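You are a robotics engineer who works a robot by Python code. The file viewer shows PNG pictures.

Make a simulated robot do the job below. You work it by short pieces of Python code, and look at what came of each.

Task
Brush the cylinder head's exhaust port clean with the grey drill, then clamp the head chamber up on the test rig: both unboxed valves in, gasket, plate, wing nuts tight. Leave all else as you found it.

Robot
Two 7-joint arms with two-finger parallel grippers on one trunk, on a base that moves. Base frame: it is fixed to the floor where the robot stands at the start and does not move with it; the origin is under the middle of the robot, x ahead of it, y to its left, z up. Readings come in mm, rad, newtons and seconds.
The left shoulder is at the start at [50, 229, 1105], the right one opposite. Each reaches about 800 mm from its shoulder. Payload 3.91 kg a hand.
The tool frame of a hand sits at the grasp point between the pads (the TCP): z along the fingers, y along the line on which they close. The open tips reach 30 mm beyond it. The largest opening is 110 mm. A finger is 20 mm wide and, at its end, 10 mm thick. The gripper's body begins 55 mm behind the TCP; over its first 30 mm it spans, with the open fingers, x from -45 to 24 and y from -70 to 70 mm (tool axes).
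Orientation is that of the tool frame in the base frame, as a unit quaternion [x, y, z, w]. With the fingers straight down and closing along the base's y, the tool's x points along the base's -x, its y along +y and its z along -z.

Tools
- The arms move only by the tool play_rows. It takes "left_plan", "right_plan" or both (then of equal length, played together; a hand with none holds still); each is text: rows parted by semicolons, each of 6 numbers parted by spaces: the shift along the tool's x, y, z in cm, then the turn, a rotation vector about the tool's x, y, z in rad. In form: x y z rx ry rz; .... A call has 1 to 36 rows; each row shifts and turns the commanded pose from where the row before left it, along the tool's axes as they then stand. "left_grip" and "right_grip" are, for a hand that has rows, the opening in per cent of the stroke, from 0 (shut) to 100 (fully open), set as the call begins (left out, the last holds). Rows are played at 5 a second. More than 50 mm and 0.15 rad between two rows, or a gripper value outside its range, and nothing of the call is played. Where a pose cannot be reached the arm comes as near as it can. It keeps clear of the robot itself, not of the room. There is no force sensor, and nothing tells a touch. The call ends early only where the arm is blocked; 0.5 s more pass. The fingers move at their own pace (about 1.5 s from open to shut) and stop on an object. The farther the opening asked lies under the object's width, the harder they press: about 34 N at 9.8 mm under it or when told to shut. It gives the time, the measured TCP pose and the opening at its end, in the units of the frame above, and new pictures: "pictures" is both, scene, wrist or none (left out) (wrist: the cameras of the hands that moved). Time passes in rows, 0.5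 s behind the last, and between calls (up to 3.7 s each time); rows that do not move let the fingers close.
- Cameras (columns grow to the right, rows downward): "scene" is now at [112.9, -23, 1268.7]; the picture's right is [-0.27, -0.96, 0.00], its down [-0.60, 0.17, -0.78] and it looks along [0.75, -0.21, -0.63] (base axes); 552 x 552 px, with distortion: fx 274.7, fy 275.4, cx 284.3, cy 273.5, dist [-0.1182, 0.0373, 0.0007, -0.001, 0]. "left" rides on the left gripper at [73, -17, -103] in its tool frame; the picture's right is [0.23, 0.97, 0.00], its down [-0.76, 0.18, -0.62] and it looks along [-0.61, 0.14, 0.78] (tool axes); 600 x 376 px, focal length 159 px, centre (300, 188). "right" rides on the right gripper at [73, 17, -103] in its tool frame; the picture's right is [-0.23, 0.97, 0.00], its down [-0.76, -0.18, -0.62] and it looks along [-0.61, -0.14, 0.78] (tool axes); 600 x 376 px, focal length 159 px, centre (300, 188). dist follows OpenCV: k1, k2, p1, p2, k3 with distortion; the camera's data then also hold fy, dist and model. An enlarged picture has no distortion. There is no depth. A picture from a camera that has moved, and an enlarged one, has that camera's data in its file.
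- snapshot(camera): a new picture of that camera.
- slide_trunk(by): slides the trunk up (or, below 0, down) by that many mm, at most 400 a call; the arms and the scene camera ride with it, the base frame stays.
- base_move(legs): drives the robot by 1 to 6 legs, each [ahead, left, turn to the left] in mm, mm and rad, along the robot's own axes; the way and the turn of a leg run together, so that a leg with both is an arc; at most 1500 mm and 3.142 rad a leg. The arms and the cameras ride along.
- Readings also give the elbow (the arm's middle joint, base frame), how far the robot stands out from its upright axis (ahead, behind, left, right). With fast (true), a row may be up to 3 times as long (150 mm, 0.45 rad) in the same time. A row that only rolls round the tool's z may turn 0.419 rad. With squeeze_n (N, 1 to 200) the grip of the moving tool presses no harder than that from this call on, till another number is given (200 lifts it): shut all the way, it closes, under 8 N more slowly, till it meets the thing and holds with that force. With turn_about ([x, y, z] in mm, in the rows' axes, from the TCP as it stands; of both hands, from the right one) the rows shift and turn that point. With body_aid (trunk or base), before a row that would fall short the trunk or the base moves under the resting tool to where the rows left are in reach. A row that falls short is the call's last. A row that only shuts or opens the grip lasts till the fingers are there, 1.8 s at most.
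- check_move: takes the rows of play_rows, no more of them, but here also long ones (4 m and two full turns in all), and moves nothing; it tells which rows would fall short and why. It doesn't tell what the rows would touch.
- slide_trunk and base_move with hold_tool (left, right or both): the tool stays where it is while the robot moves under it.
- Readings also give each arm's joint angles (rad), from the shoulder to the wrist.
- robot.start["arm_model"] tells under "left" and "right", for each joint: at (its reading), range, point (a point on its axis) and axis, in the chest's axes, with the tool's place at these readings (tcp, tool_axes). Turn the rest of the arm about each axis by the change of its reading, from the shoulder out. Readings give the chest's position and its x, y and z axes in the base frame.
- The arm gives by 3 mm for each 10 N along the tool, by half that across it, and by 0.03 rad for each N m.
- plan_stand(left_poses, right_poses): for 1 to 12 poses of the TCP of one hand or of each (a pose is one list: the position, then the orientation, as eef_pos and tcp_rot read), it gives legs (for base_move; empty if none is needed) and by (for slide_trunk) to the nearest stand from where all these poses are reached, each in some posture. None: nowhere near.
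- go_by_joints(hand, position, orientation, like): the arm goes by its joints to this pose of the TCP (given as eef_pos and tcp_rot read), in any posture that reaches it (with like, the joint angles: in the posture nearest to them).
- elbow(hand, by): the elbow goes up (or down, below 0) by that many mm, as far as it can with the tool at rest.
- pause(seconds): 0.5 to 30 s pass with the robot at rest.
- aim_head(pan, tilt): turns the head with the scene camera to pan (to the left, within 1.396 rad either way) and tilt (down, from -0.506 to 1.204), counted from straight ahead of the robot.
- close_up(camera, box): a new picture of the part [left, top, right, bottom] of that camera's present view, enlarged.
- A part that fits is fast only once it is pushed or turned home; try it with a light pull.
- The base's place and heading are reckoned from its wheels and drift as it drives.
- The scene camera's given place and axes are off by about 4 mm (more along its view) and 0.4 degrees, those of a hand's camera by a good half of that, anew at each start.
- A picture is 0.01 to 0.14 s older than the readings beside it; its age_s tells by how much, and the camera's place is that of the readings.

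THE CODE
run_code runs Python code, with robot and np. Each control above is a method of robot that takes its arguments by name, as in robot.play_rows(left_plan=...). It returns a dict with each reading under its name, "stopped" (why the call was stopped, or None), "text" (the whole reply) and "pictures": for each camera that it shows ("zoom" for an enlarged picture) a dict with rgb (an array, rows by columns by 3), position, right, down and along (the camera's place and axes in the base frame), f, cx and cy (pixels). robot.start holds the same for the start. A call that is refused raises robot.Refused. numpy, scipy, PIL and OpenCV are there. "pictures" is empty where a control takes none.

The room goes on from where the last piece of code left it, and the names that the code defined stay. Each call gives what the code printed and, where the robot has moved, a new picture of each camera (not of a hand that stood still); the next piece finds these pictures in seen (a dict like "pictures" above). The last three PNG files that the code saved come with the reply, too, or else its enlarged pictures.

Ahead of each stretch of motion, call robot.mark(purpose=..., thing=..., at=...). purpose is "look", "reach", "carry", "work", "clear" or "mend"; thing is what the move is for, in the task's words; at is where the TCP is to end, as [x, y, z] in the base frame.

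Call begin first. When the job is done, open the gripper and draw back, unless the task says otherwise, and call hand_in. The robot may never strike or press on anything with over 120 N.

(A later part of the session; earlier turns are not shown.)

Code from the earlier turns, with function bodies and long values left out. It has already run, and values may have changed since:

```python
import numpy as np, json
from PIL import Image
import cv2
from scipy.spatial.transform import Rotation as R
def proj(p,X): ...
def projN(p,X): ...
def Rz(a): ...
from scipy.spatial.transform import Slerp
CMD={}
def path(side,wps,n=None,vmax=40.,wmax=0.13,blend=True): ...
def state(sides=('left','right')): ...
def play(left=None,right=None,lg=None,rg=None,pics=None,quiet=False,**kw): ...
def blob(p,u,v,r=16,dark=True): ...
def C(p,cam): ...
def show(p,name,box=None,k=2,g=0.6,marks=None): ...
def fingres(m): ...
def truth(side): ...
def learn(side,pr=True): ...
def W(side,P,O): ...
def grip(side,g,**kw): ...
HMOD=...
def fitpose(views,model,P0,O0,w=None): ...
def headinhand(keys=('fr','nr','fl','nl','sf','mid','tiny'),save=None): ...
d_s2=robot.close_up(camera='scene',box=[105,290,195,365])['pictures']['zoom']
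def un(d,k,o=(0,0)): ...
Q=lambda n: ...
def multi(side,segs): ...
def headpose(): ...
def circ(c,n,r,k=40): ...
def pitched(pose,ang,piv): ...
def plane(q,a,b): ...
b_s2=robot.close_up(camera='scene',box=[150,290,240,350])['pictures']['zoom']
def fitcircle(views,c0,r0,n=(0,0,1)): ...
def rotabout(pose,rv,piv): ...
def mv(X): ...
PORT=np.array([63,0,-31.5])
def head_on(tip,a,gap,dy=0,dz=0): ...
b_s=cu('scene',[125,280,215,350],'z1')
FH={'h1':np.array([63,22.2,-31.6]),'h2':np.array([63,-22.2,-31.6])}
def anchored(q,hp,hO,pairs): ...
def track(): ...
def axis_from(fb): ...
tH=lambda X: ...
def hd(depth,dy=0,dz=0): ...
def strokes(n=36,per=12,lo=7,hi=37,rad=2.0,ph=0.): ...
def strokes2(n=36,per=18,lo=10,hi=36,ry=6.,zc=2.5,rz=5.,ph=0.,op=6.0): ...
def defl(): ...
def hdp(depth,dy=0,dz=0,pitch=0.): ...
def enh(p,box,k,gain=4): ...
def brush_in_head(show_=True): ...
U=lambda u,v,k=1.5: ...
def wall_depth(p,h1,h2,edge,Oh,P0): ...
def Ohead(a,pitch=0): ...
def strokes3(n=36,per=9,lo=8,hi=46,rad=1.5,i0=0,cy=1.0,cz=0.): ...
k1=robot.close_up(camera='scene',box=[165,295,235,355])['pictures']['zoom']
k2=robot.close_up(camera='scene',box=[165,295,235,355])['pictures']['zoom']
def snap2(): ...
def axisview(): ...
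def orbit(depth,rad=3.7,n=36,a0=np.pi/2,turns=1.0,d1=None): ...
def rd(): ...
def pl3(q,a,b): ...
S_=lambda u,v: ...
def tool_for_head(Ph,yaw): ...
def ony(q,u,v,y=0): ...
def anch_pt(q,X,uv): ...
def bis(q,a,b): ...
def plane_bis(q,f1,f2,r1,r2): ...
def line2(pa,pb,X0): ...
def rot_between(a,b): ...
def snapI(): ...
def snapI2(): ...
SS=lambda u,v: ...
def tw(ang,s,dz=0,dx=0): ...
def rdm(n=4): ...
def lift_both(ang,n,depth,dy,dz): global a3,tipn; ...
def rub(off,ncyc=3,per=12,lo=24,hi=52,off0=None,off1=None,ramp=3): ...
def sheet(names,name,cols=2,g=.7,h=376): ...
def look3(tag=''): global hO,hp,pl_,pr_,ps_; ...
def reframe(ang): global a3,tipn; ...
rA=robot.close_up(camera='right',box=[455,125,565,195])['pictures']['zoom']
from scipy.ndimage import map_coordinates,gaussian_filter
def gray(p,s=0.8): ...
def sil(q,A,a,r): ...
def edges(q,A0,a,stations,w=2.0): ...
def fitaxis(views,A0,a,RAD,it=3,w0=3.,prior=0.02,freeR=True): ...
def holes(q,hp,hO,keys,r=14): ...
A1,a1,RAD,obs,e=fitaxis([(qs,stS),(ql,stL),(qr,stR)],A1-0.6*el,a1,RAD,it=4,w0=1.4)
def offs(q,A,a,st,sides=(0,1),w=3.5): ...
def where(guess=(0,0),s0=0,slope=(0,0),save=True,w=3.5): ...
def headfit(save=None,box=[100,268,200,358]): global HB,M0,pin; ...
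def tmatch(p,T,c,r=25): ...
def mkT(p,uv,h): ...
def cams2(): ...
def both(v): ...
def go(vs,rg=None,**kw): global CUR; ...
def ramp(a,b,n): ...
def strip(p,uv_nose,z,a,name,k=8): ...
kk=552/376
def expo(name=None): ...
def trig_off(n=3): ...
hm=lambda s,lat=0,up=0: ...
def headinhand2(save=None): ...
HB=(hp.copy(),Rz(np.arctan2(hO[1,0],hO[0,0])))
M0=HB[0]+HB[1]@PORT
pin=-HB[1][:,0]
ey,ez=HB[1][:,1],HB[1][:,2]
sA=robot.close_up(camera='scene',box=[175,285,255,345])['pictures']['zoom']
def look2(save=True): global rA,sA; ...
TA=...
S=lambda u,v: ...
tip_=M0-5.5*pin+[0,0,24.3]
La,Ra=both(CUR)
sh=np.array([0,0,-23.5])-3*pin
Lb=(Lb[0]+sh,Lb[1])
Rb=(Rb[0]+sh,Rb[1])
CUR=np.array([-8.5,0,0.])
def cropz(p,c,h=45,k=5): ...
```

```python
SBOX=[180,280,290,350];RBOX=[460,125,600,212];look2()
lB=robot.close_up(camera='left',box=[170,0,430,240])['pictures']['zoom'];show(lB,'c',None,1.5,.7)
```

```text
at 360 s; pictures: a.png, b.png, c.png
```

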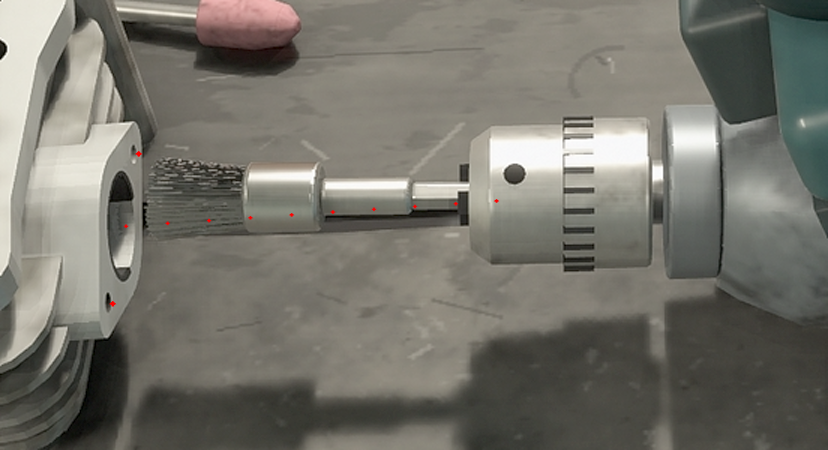

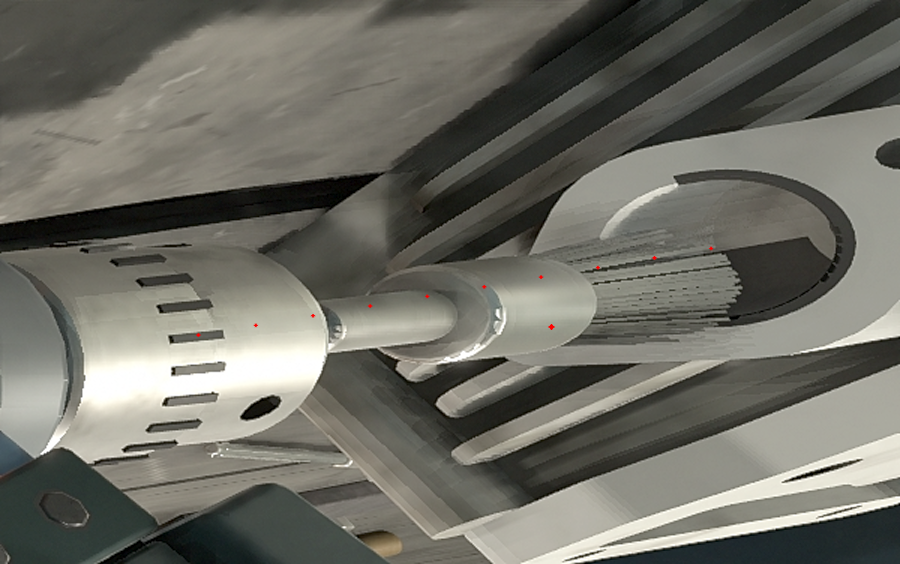

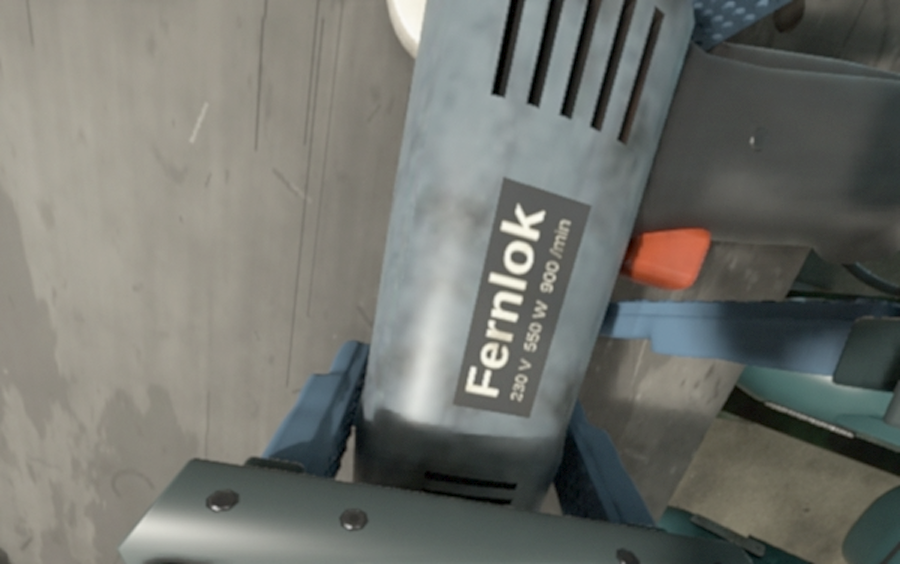

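```python
look2(False);hp,hO=HB
qs=anchored(C(sA,'scene'),hp,hO,[(FH['h1'],S(134,154)),(FH['h2'],S(108,302))])
qr=anchored(C(rA,'right'),hp,hO,[(PORT,U(717,247))])
ql=C(lB,'left');RAD['bo']=33.6
A0=M0+7.5*ez;a0=-pin-0.07*ez;a0/=np.linalg.norm(a0)
stS=[(s,'cf') for s in (91,94,97,100)]+[(s,'cr') for s in (115,118,121,124)]+[(s,'co') for s in (133,136,139,142)]
stR=[(s,'cf') for s in (90,92,94,98)]+[(s,'cr') for s in (112,115,118)]
stL=[(s,'bo') for s in range(225,310,10)]
A1,a1,RR,obs,e=fitaxis([(qs,stS),(qr,stR),(ql,stL)],A0,a0,dict(RAD),it=4,w0=1.6,freeR=False)
print(hO.T@(A1-M0),hO.T@a1,e)
for (q,ob),nm in zip(obs,'abc'): show(q,nm,[0,130,552,430] if nm=='a' else None,1.5,.7,[np.array([o[3] for o in ob]),np.array([A1+s*a1 for s in range(0,90,10)])])
```

```text
anchor [-2.8 -0.2]
anchor [ 4.3 -0.6]
[-0.177  1.788  4.967] [ 0.999 -0.008 -0.05 ] 0.288783731279224
at 360 s; pictures: a.png, b.png, c.png
```

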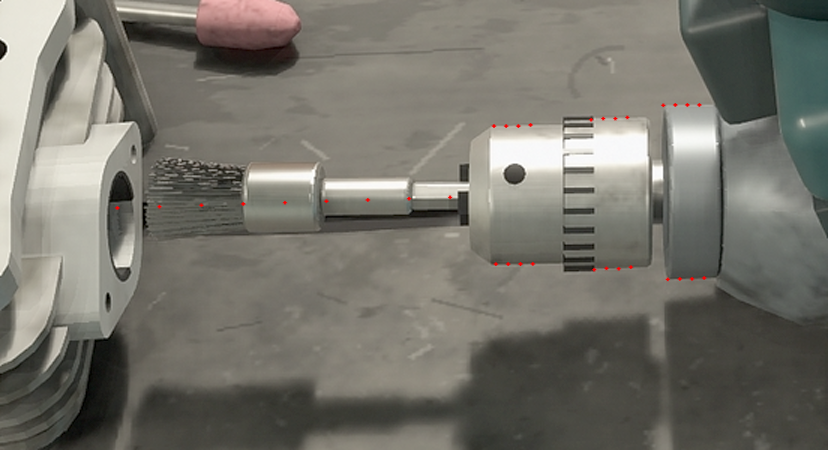

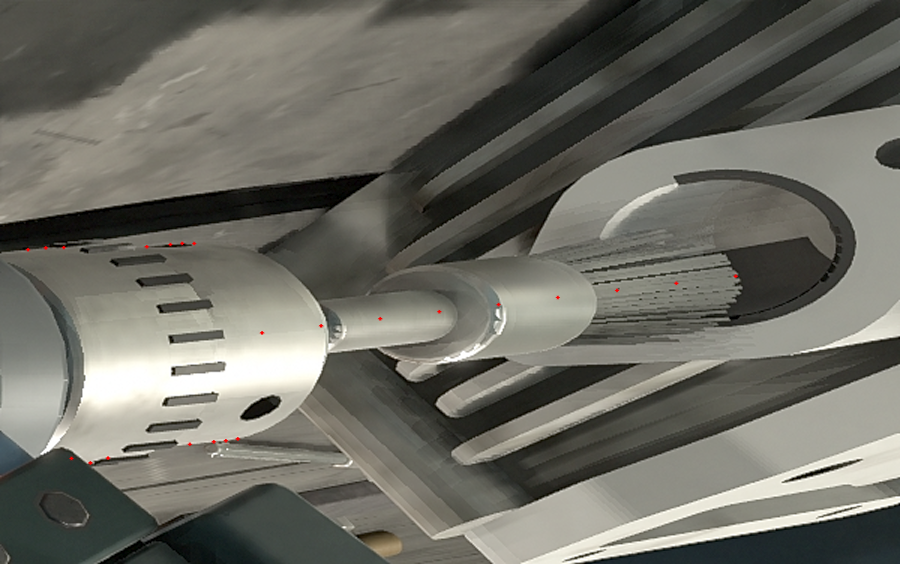

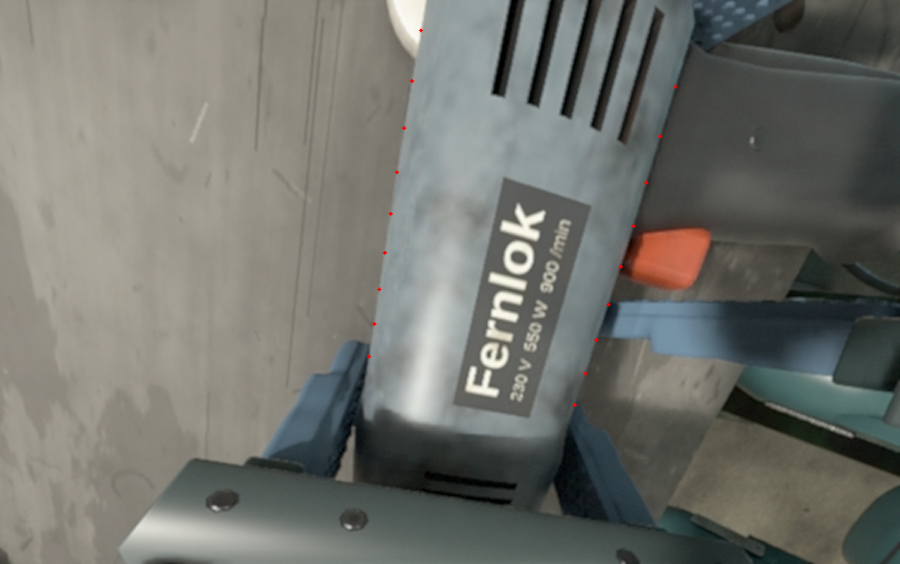

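```python
pvt=M0-95*pin;La,Ra=both(CUR);sh=-1.7*ey+[0,0,-0.7]
Lb=rotabout(La,-ey*0.047,pvt);Rb=rotabout(Ra,-ey*0.047,pvt);Lb=(Lb[0]+sh,Lb[1]);Rb=(Rb[0]+sh,Rb[1])
sft=lambda p,s:(p[0]+s*p[1][:,1],p[1])
robot.mark(purpose='work',thing='grey drill: aim the brush at the exhaust port',at=list(Lb[0]))
play(left=[La]*3+multi('left',[([Lb],dict(n=4))]),right=[sft(Ra,3.2)]*3+[sft(p,3.2) for p in [( Ra[0]+(Rb[0]-Ra[0])*t,Slerp([0,1],R.from_matrix([Ra[1],Rb[1]]))(t).as_matrix()) for t in (.18,.5,.82,1.)]],rg=58.5)
DL=(Lb[0]+6.5*pin,Lb[1]);DR=(Rb[0]+6.5*pin,Rb[1]);CUR=np.array([-6.5,0,0.])
def fit3(A0,a0,dep,save=True,hs=None,hr=None):
    global lB
    hp,hO=HB;qs=C(sA,'scene');qr=C(rA,'right');ql=C(lB,'left')
    for q,p,ks in ((qs,sA,(('s1',FH['h1']),('s2',FH['h2']))),(qr,rA,(('rp',RP),))):
        d=np.mean([tmatch(p,TA[t][0],proj(q,hp+hO@X))[0]+TA[t][1]-proj(q,hp+hO@X) for t,X in ks],0);q['cx']+=d[0];q['cy']+=d[1];print('anch',d.round(1),end=' ')
    o=-dep-6.5
    A1,a1,RR,obs,e=fitaxis([(qs,[(s+o,k) for s,k in stS]),(qr,[(s+o,k) for s,k in stR]),(ql,[(s+o,k) for s,k in stL])],A0,a0,dict(RAD),it=4,w0=2.2,freeR=False)
    print('mouth',(hO.T@(A1-M0)).round(1),'slope',(hO.T@a1).round(3),'tip',(hO.T@(A1-dep*a1-M0)).round(1),round(e,2))
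    if save:
        for (q,ob),nm in zip(obs[:2],'ab'): show(q,nm,[0,130,552,430] if nm=='a' else None,1.5,.7,[np.array([o_[3] for o_ in ob]),np.array([A1+s*a1 for s in range(0,90,10)])])
    return A1,a1
# anchors from the last pictures: flange holes (scene), top of the ring (right)
RP=PORT+np.array([0,0,-13.5]);uvp=proj(qr,hp+hO@RP)
TA={'s1':mkT(sA,S(134,154),14),'s2':mkT(sA,S(108,302),14),'rp':mkT(rA,uvp,26)}
def look3b():
    global lB
    look2(False);lB=robot.close_up(camera='left',box=[170,0,430,240])['pictures']['zoom']
look3b();A1,a1=fit3(M0+1*ez,-pin-0.015*ez,-6.5)
z2=robot.close_up(camera='scene',box=SBOX)['pictures']['zoom'];print('diff',np.abs(z2['rgb'].astype(float)-sA['rgb'])[230:300,330:430].mean())
```

```text
left pos [ 455.9 -429.5  847.7] dP [2.2 1.9 2.9] dR [-0.    -0.007  0.007] w 71.3 q [ 1.3   0.32 -1.48  1.74 -1.81  1.29 -0.09]
right pos [ 389.5 -508.6  854.9] dP [ 0.2 -0.1 -0.9] dR [ 0.006  0.003 -0.003] w 64.7 q [ 1.44  0.88 -1.7   2.33  1.04 -1.33  1.31]
anch [-2.7 -0.4] anch [ 5.6 -0.1] mouth [-0.   7.4 -0.3] slope [ 0.999 -0.036 -0.024] tip [ 6.5  7.1 -0.4] 0.19
diff 0.7930952380952381
at 361 s; pictures: scene, right, left, a.png, b.png
```

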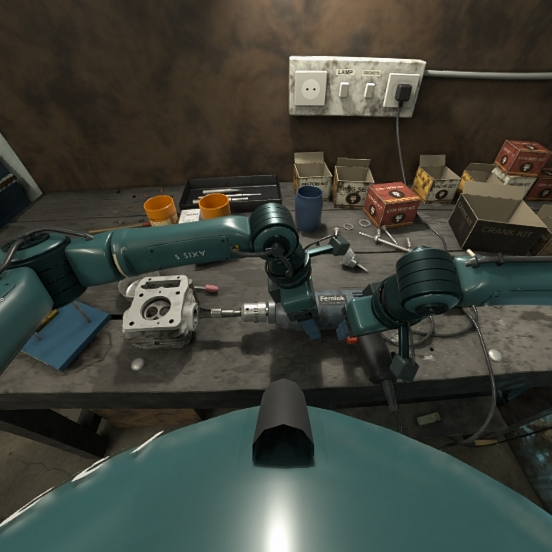

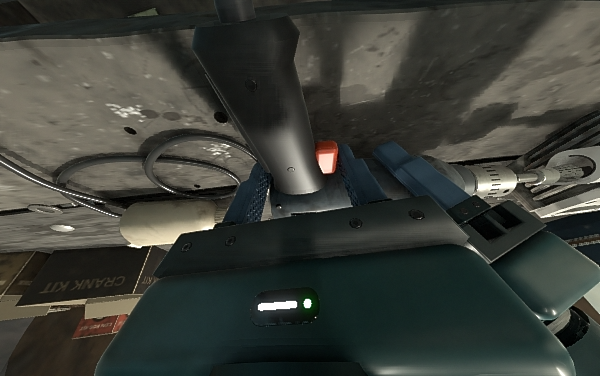

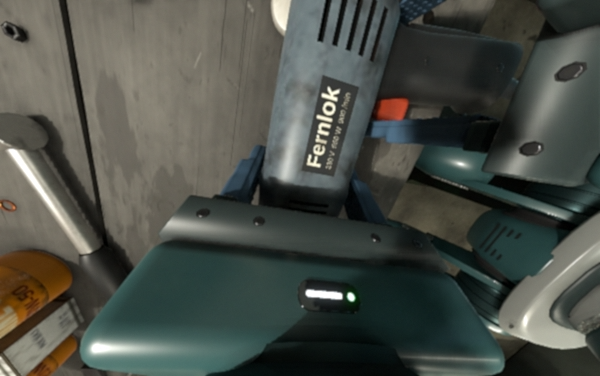

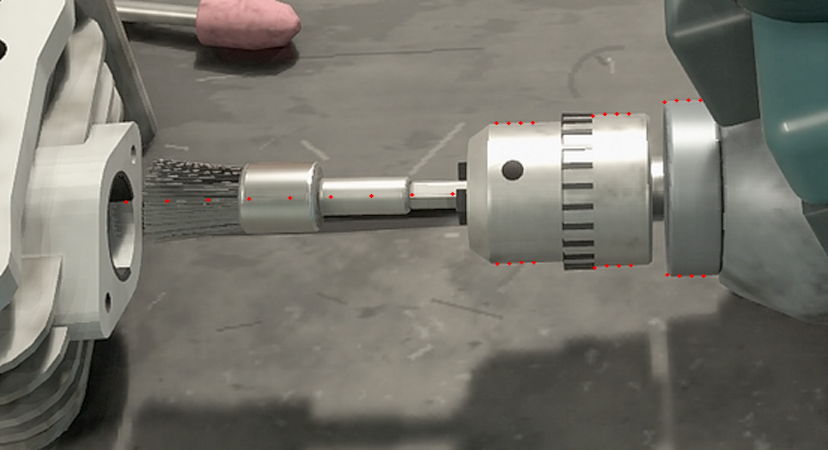

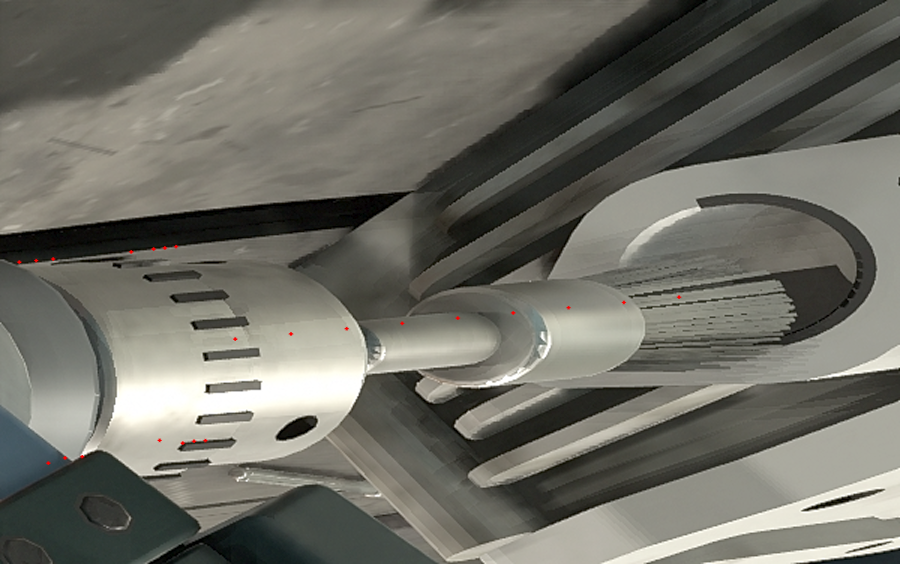

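```python
A1,a1=fit3(M0+9*ez-1*ey,-pin-0.05*ez,-6.5)
```

```text
anch [-2.7 -0.4] anch [ 5.6 -0.1] mouth [-0.  -0.3  8.1] slope [ 0.999 -0.01  -0.04 ] tip [ 6.5 -0.4  7.9] 0.2
at 361 s; pictures: a.png, b.png
```

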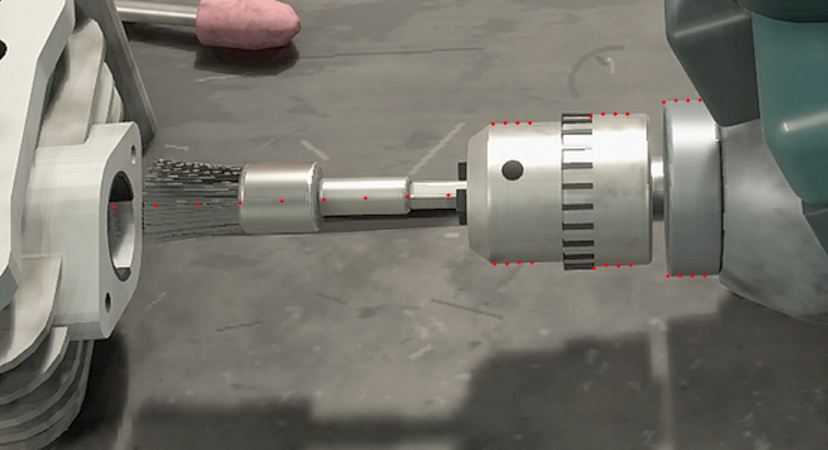

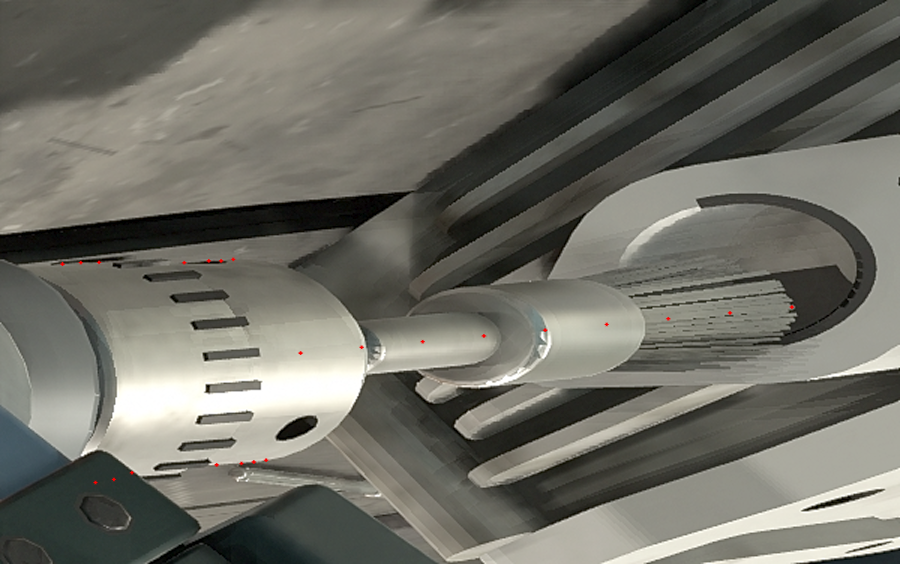

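```python
pvt=M0-270*pin;La,Ra=both(CUR)
Lb=rotabout(La,-ey*0.030,pvt);Rb=rotabout(Ra,-ey*0.030,pvt)
robot.mark(purpose='work',thing='grey drill: aim the brush at the exhaust port',at=list(Lb[0]))
sv=CMD['right'];CMD['right']=Ra;rr=path('right',[Rb],n=4);CMD['right']=sv
play(left=[La]*2+multi('left',[([Lb],dict(n=4))]),right=[Ra]*2+rr,rg=0)
DL=(Lb[0]+6.5*pin,Lb[1]);DR=(Rb[0]+6.5*pin,Rb[1])
look3b();A1,a1=fit3(M0+1*ez,-pin-0.012*ez-0.01*ey,-6.5)
def burst(n=4,name='c'):
    t=[]
    for i in range(n):
        t.append(robot.close_up(camera='scene',box=SBOX)['pictures']['zoom']['rgb'][215:315,50:400])
    im=np.concatenate(t,0);Image.fromarray(cv2.resize(im,None,fx=2,fy=2,interpolation=cv2.INTER_CUBIC)).save(name+'.png')
burst()
```

```text
left pos [ 457.9 -429.2  844.5] dP [4.2 2.3 1.5] dR [-0.003 -0.008  0.006] w 71.3 q [ 1.28  0.34 -1.48  1.75 -1.81  1.26 -0.1 ]
right pos [ 390.  -511.6  854.3] dP [ 0.8 -0.2 -2.3] dR [ 0.002  0.002 -0.009] w 57.5 q [ 1.45  0.86 -1.7   2.32  1.04 -1.37  1.31]
anch [-2.8 -0.3] anch [ 8.1 -1.2] mouth [ 0.  -0.4  1.8] slope [ 1.    -0.007 -0.016] tip [ 6.5 -0.5  1.7] 0.34
at 366 s; pictures: scene, right, a.png, b.png, c.png
```

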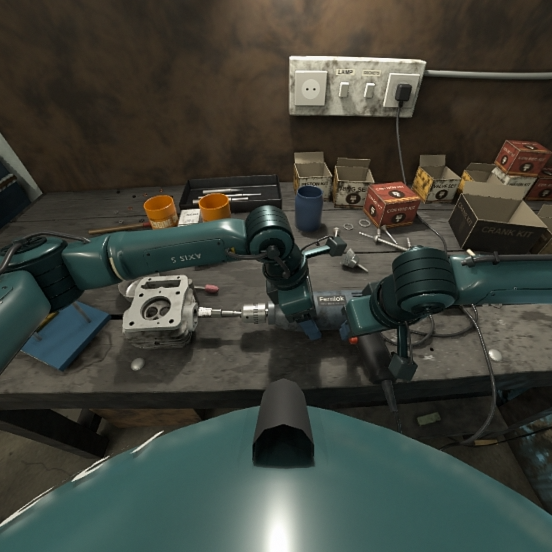

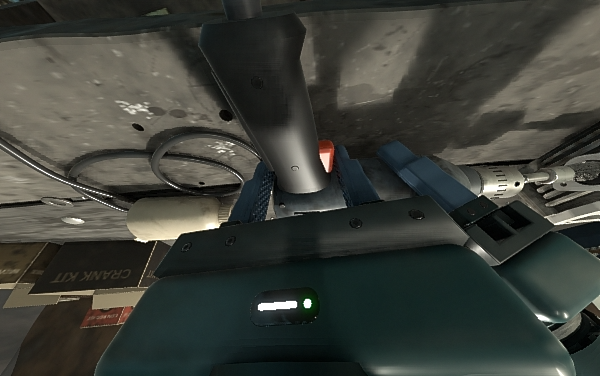

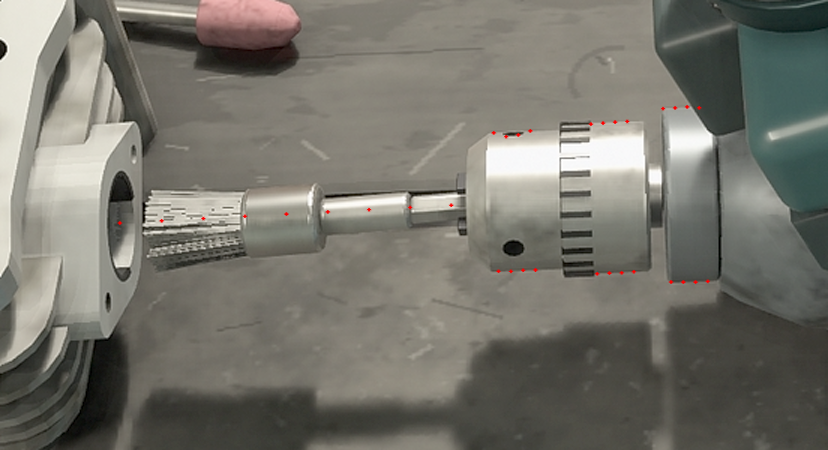

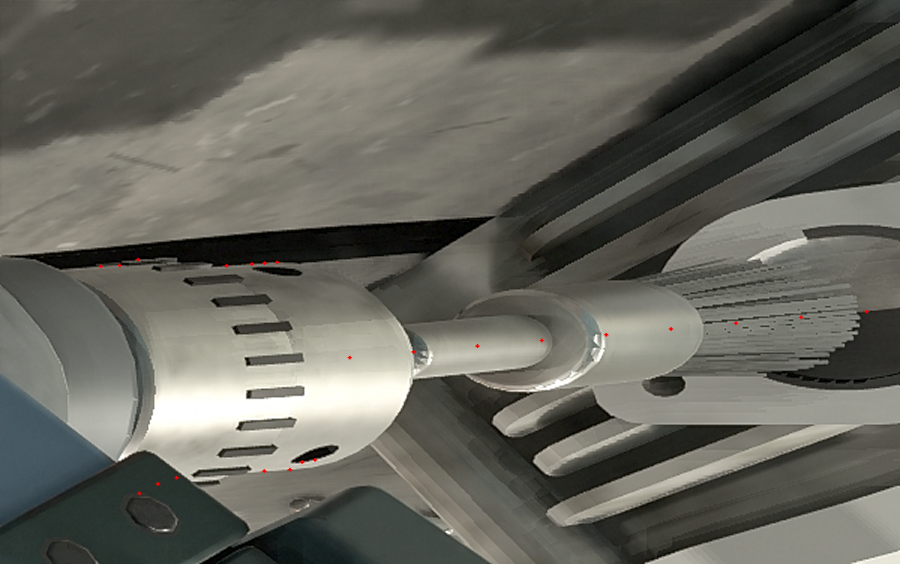

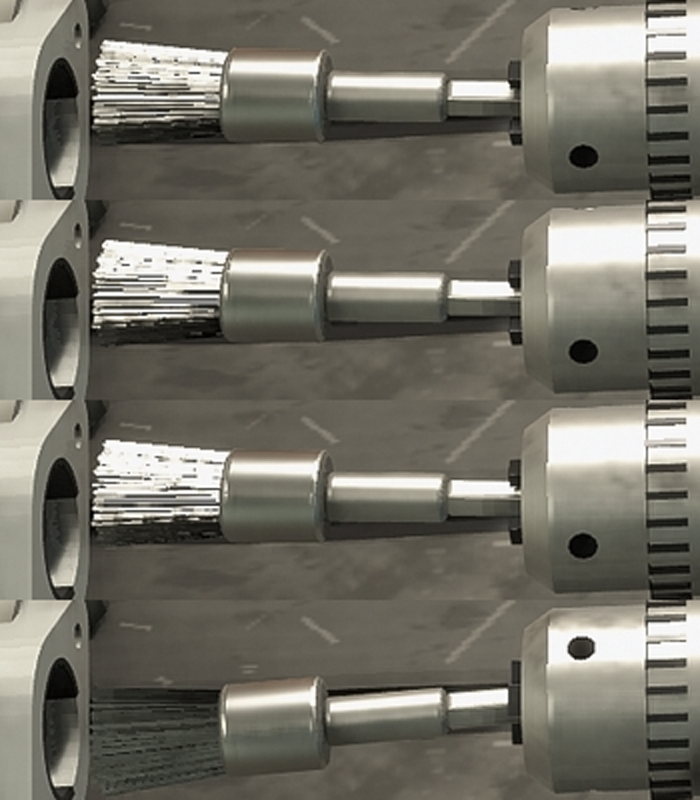

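```python
def go_off(vs):
    global CUR
    ps=[both(v) for v in vs];r=play(left=[p[0] for p in ps],right=[sft(p[1],3.2) for p in ps],rg=58.5,quiet=True);CUR=np.array(vs[-1],float)
robot.mark(purpose='work',thing='grey drill: aim the brush at the exhaust port',at=list(both((-6.5,0.4,-2))[0][0]))
go_off(ramp(CUR,[-6.5,0.4,-2.0],2)+[[-6.5,0.4,-2.0]]*4)
RBOX=[470,130,600,212]
look3b();show(sA,'a',[0,130,552,430],1.5,.7);show(C(rA,'right'),'b',None,1.5,.7);burst(2)
```

```text
at 368 s; pictures: scene, right, left, a.png, b.png, c.png
```

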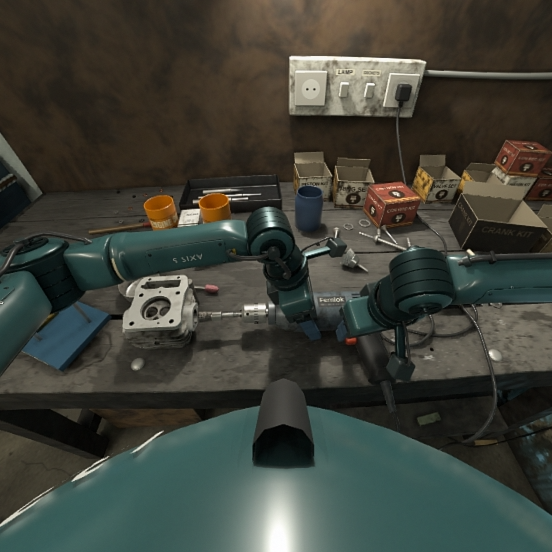

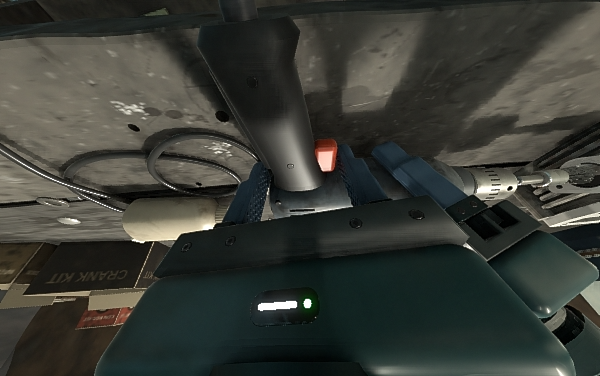

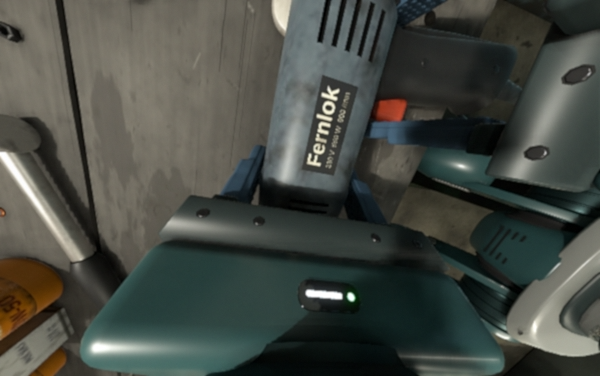

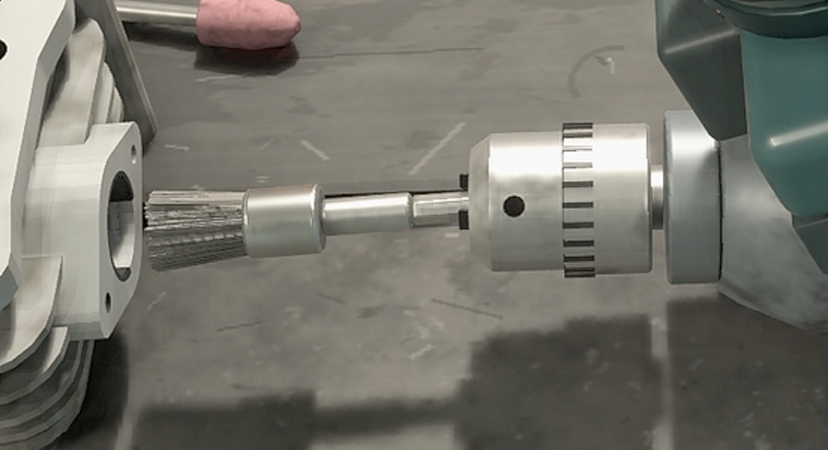

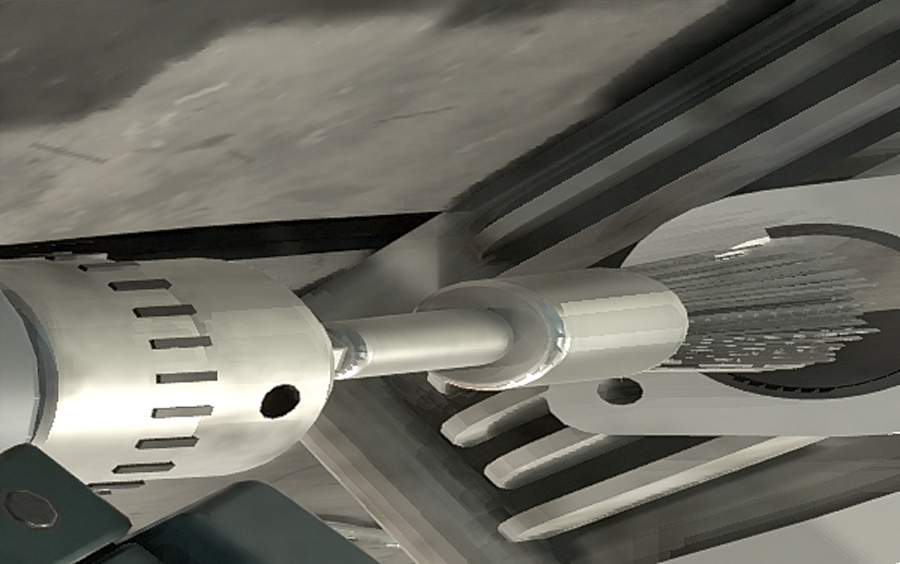

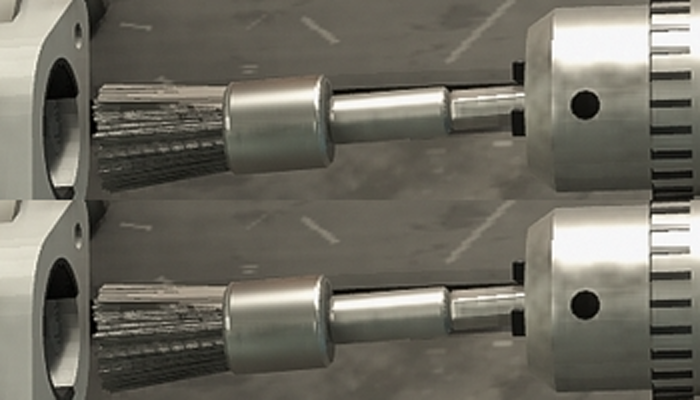

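```python
robot.mark(purpose='work',thing='brush the exhaust port',at=list(both((20,0.5,-2))[0][0]))
go_off(ramp(CUR,[-3,0.9,-0.8],2)+ramp([-3,0.9,-0.8],[4,0.9,-0.8],3)+ramp([4,0.9,-0.8],[20,0.4,-2.2],4))
RBOX=[460,125,600,212];SBOX=[172,280,282,350]
look3b();show(sA,'a',[0,130,552,430],1.5,.7);show(C(rA,'right'),'b',None,1.5,.7)
try: A1,a1=fit3(M0+1*ez,-pin-0.012*ez-0.01*ey,20)
except Exception as e: print(e)
```

```text
anch [-3.   0.1] anch [-7.6  4.9] mouth [0.  2.5 1.8] slope [ 0.999 -0.015 -0.044] tip [-19.9   2.8   2.7] 0.16
at 370 s; pictures: scene, right, left, a.png, b.png
```

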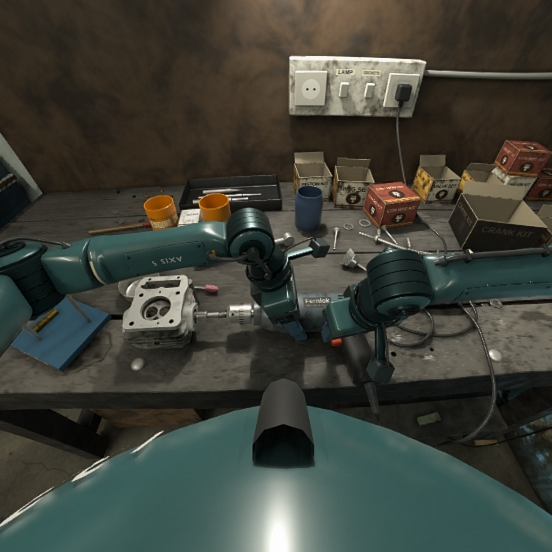

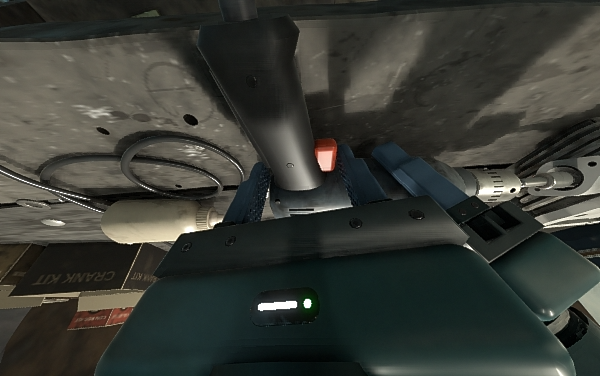

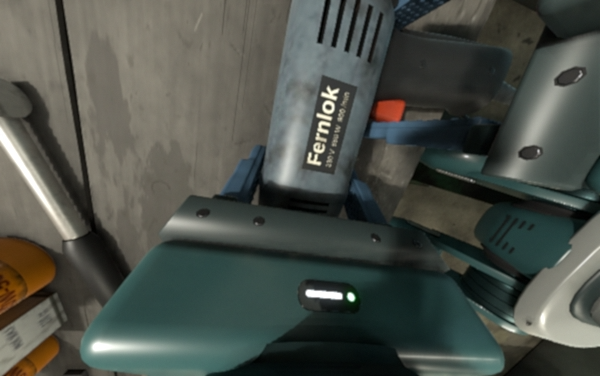

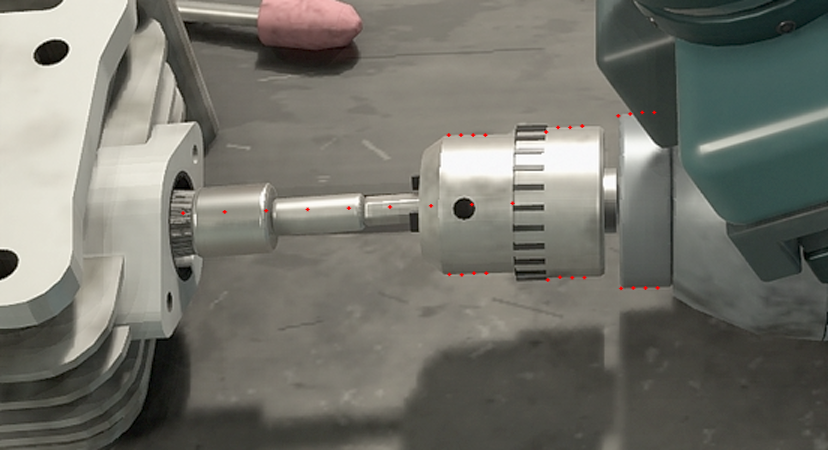

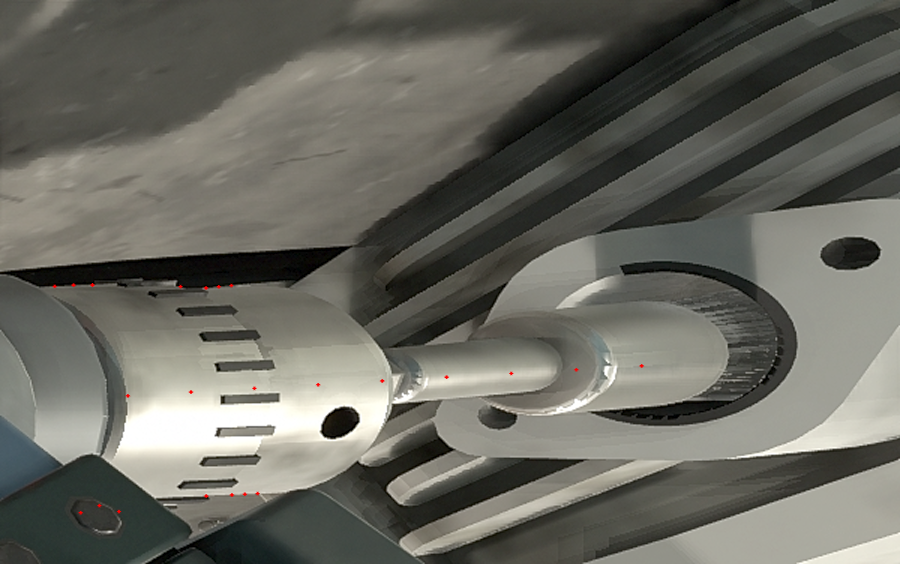

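```python
TA['r2']=mkT(rA,U(850.5,253),26)
def fit3(A0,a0,dep,save=True):
    hp,hO=HB;qs=C(sA,'scene');qr=C(rA,'right');ql=C(lB,'left')
    for q,p,ks in ((qs,sA,(('s1',FH['h1']),('s2',FH['h2']))),(qr,rA,(('r2',FH['h2']),))):
        d=np.mean([tmatch(p,TA[t][0],proj(q,hp+hO@X))[0]+TA[t][1]-proj(q,hp+hO@X) for t,X in ks],0);q['cx']+=d[0];q['cy']+=d[1];print('anch',d.round(1),end=' ')
    o=-dep-6.5
    A1,a1,RR,obs,e=fitaxis([(qs,[(s+o,k) for s,k in stS]),(qr,[(s+o,k) for s,k in stR]),(ql,[(s+o,k) for s,k in stL])],A0,a0,dict(RAD),it=4,w0=2.2,freeR=False)
    print('mouth',(hO.T@(A1-M0)).round(1),'slope',(hO.T@a1).round(3),'tip',(hO.T@(A1-dep*a1-M0)).round(1),round(e,2))
    if save:
        for (q,ob),nm in zip(obs[:2],'ab'): show(q,nm,[0,130,552,430] if nm=='a' else None,1.5,.7,[np.array([o_[3] for o_ in ob]),np.array([A1+s*a1 for s in range(0,90,10)]),np.array([hp+hO@X for X in FH.values()])])
    return A1,a1
A1,a1=fit3(A1,a1,19)
```

```text
anch [-3.   0.1] anch [-7.5  4.4] mouth [0.  2.5 1.8] slope [ 0.999 -0.015 -0.042] tip [-18.9   2.8   2.6] 0.17
at 370 s; pictures: a.png, b.png
```

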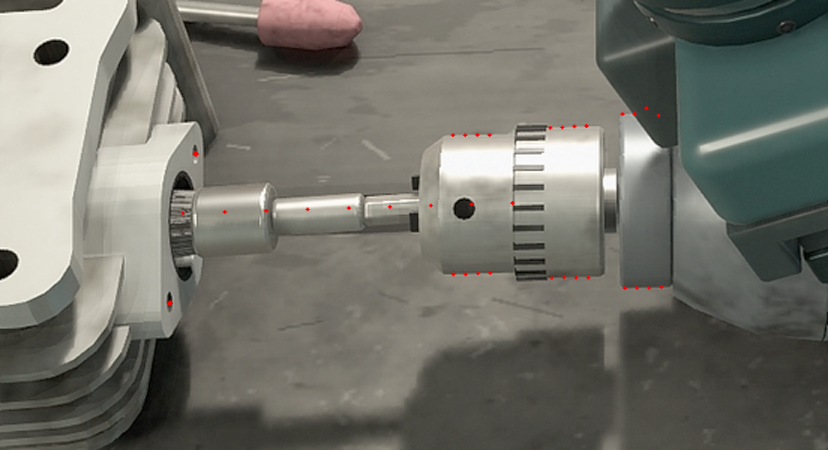

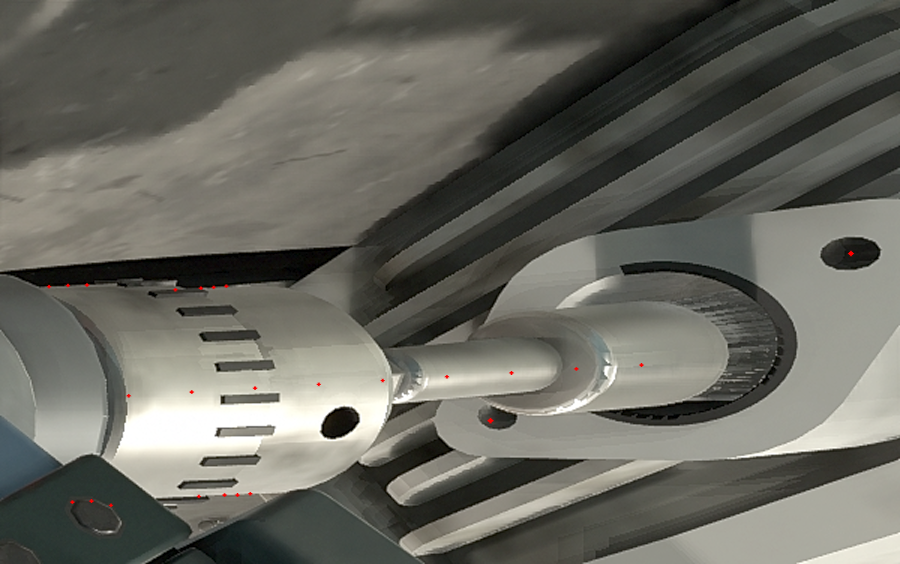

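```python
tip_=M0+19*pin;La,Ra=both(CUR)
Lb=rotabout(La,-ey*0.018,tip_);Rb=rotabout(Ra,-ey*0.018,tip_)
sv=CMD['right'];CMD['right']=Ra;rr=path('right',[Rb],n=3);CMD['right']=sv
ll=[La]*2+multi('left',[([Lb],dict(n=3))]);rr=[Ra]*2+rr
d0=19*pin+2.8*ey+3.2*ez;DL=(Lb[0]-d0,Lb[1]);DR=(Rb[0]-d0,Rb[1])   # v is now the tip's place in the port
vs=[[19+3*np.sin(2*np.pi*i/6),2.8,3.2] for i in range(1,13)];ps=[both(v) for v in vs]
robot.mark(purpose='work',thing='brush the exhaust port',at=list(ps[-1][0][0]))
play(left=ll+[p[0] for p in ps],right=rr+[p[1] for p in ps],rg=0);CUR=np.array(vs[-1])
look3b();sR_,rR_,lR_=sA,rA,lB
go_off([CUR]*3)
A1,a1=fit3(M0+2.5*ey+2.5*ez,-pin-0.028*ez-0.015*ey,19)
z=robot.close_up(camera='right',box=[530,150,600,200])['pictures']['zoom'];show(z,'c',None,1.5,.7)
```

```text
left pos [ 462.  -402.6  848.1] dP [2.9 3.  3.7] dR [ 0.001 -0.003  0.011] w 71.3 q [ 1.27  0.43 -1.47  1.82 -1.8   1.25 -0.12]
right pos [ 394.1 -485.3  857.6] dP [-0.6 -0.1 -2.1] dR [ 0.002  0.007 -0.004] w 57.4 q [ 1.46  0.74 -1.7   2.3   1.05 -1.43  1.38]
anch [-4.   3.5] anch [ 2.4 -0.8] mouth [0.  2.1 3.3] slope [ 0.999 -0.014 -0.031] tip [-19.    2.3   3.9] 0.16
at 376 s; pictures: scene, right, left, a.png, b.png, c.png
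```

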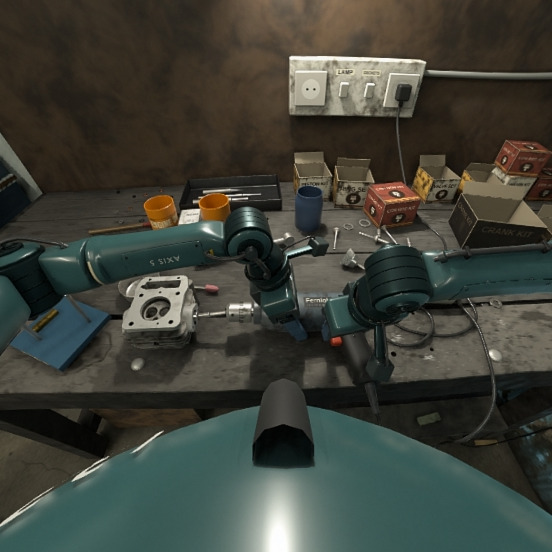

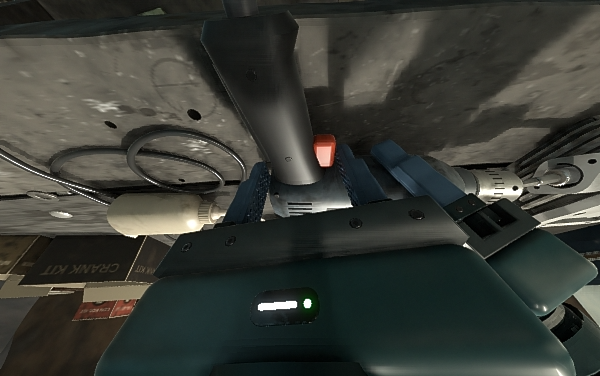

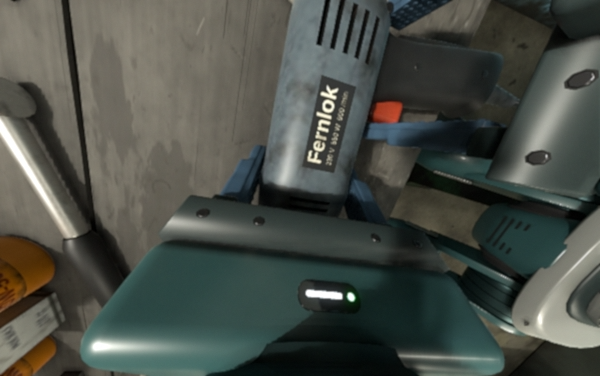

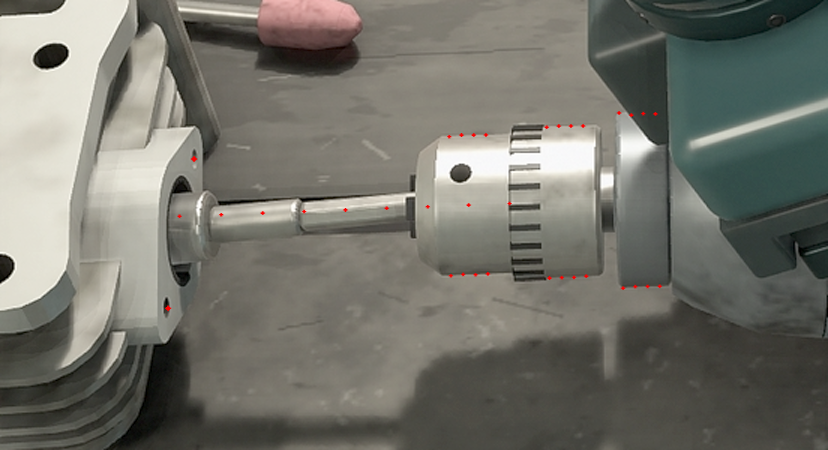

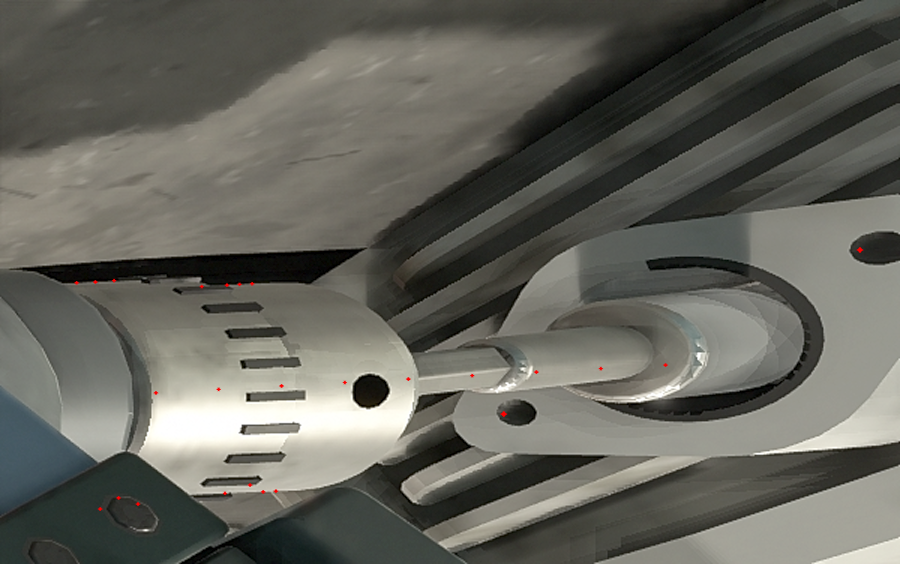

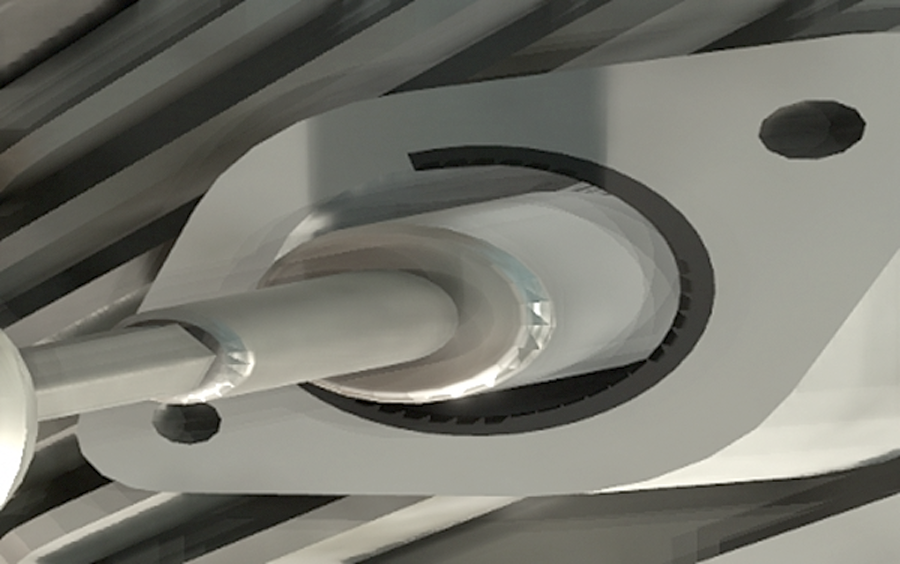

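```python
def headflat(save=None):
    """head standing on the bench: x, y, yaw from the deck holes, relative to the reference fit"""
    global HB,M0,pin,ey,ez
    P,O=HB;q0=C(robot.snapshot(camera='scene')['pictures']['scene'],'scene');c=proj(q0,P+O@np.array([10,15,-10.]));box=[int(c[0]-52),int(c[1]-48),int(c[0]+52),int(c[1]+48)]
    z=robot.close_up(camera='scene',box=box)['pictures']['zoom'];q=C(z,'scene');g=gray(z,2.0);keys=('nl','fl','nr','fr','sn','sf','mid','tiny');best=None
    X=np.array([HMOD[k] for k in keys],float)
    for dx in np.arange(-30,30.1,1.5):
        for dy in np.arange(-12,12.1,1.5):
            for th in np.arange(-.12,.121,.03):
                u,v=projN(q,P+O@[dx,dy,0]+X@(Rz(th)@O).T);s=map_coordinates(g,[v,u],order=1,mode='nearest').sum()
                if best is None or s<best[0]: best=(s,P+O@[dx,dy,0],Rz(th)@O)
    P,O=best[1:];d={k:np.array(blob(z,*proj(q,P+O@x),17 if i<4 else 12)[:2]) for i,(k,x) in enumerate(zip(keys,X))}
    P6,O6,e6=fitpose([(q,d)],HMOD,P,O);P[2]=877.5
    P,O,e=fitpose([(q,d)],HMOD,P,O,w=np.array([0,0,30,3000,3000,0]))
    print('head',P.round(1),'yaw %.3f rms %.2f | free: z %.1f pitch %.3f roll %.3f rms %.2f'%(np.arctan2(O[1,0],O[0,0]),e,P6[2],-O6[2,0],O6[2,1],e6))
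    HB=(P,Rz(np.arctan2(O[1,0],O[0,0])));M0=HB[0]+HB[1]@PORT;pin=-HB[1][:,0];ey,ez=HB[1][:,1],HB[1][:,2]
    if save: show(q,save,None,1.5,.8,[P+X@O.T])
print(HB[0],np.arctan2(HB[1][1,0],HB[1][0,0]));PIN0=(pin.copy(),ey.copy());headflat('c')
look3b();A1,a1=fit3(M0+3*ey+4*ez,-pin-0.04*ez-0.015*ey,19)
```

```text
[ 509.949 -165.075  877.3  ] -1.7627007972648365
head [ 509.6 -164.   877.5] yaw -1.773 rms 0.04 | free: z 877.6 pitch 0.001 roll -0.001 rms 0.02
anch [-0.8  0.9] anch [0.8 1.3] mouth [-0.1 11.9 -1.5] slope [ 0.998 -0.056 -0.015] tip [-19.1  13.   -1.3] 0.23
at 376 s; pictures: c.png, a.png, b.png
```

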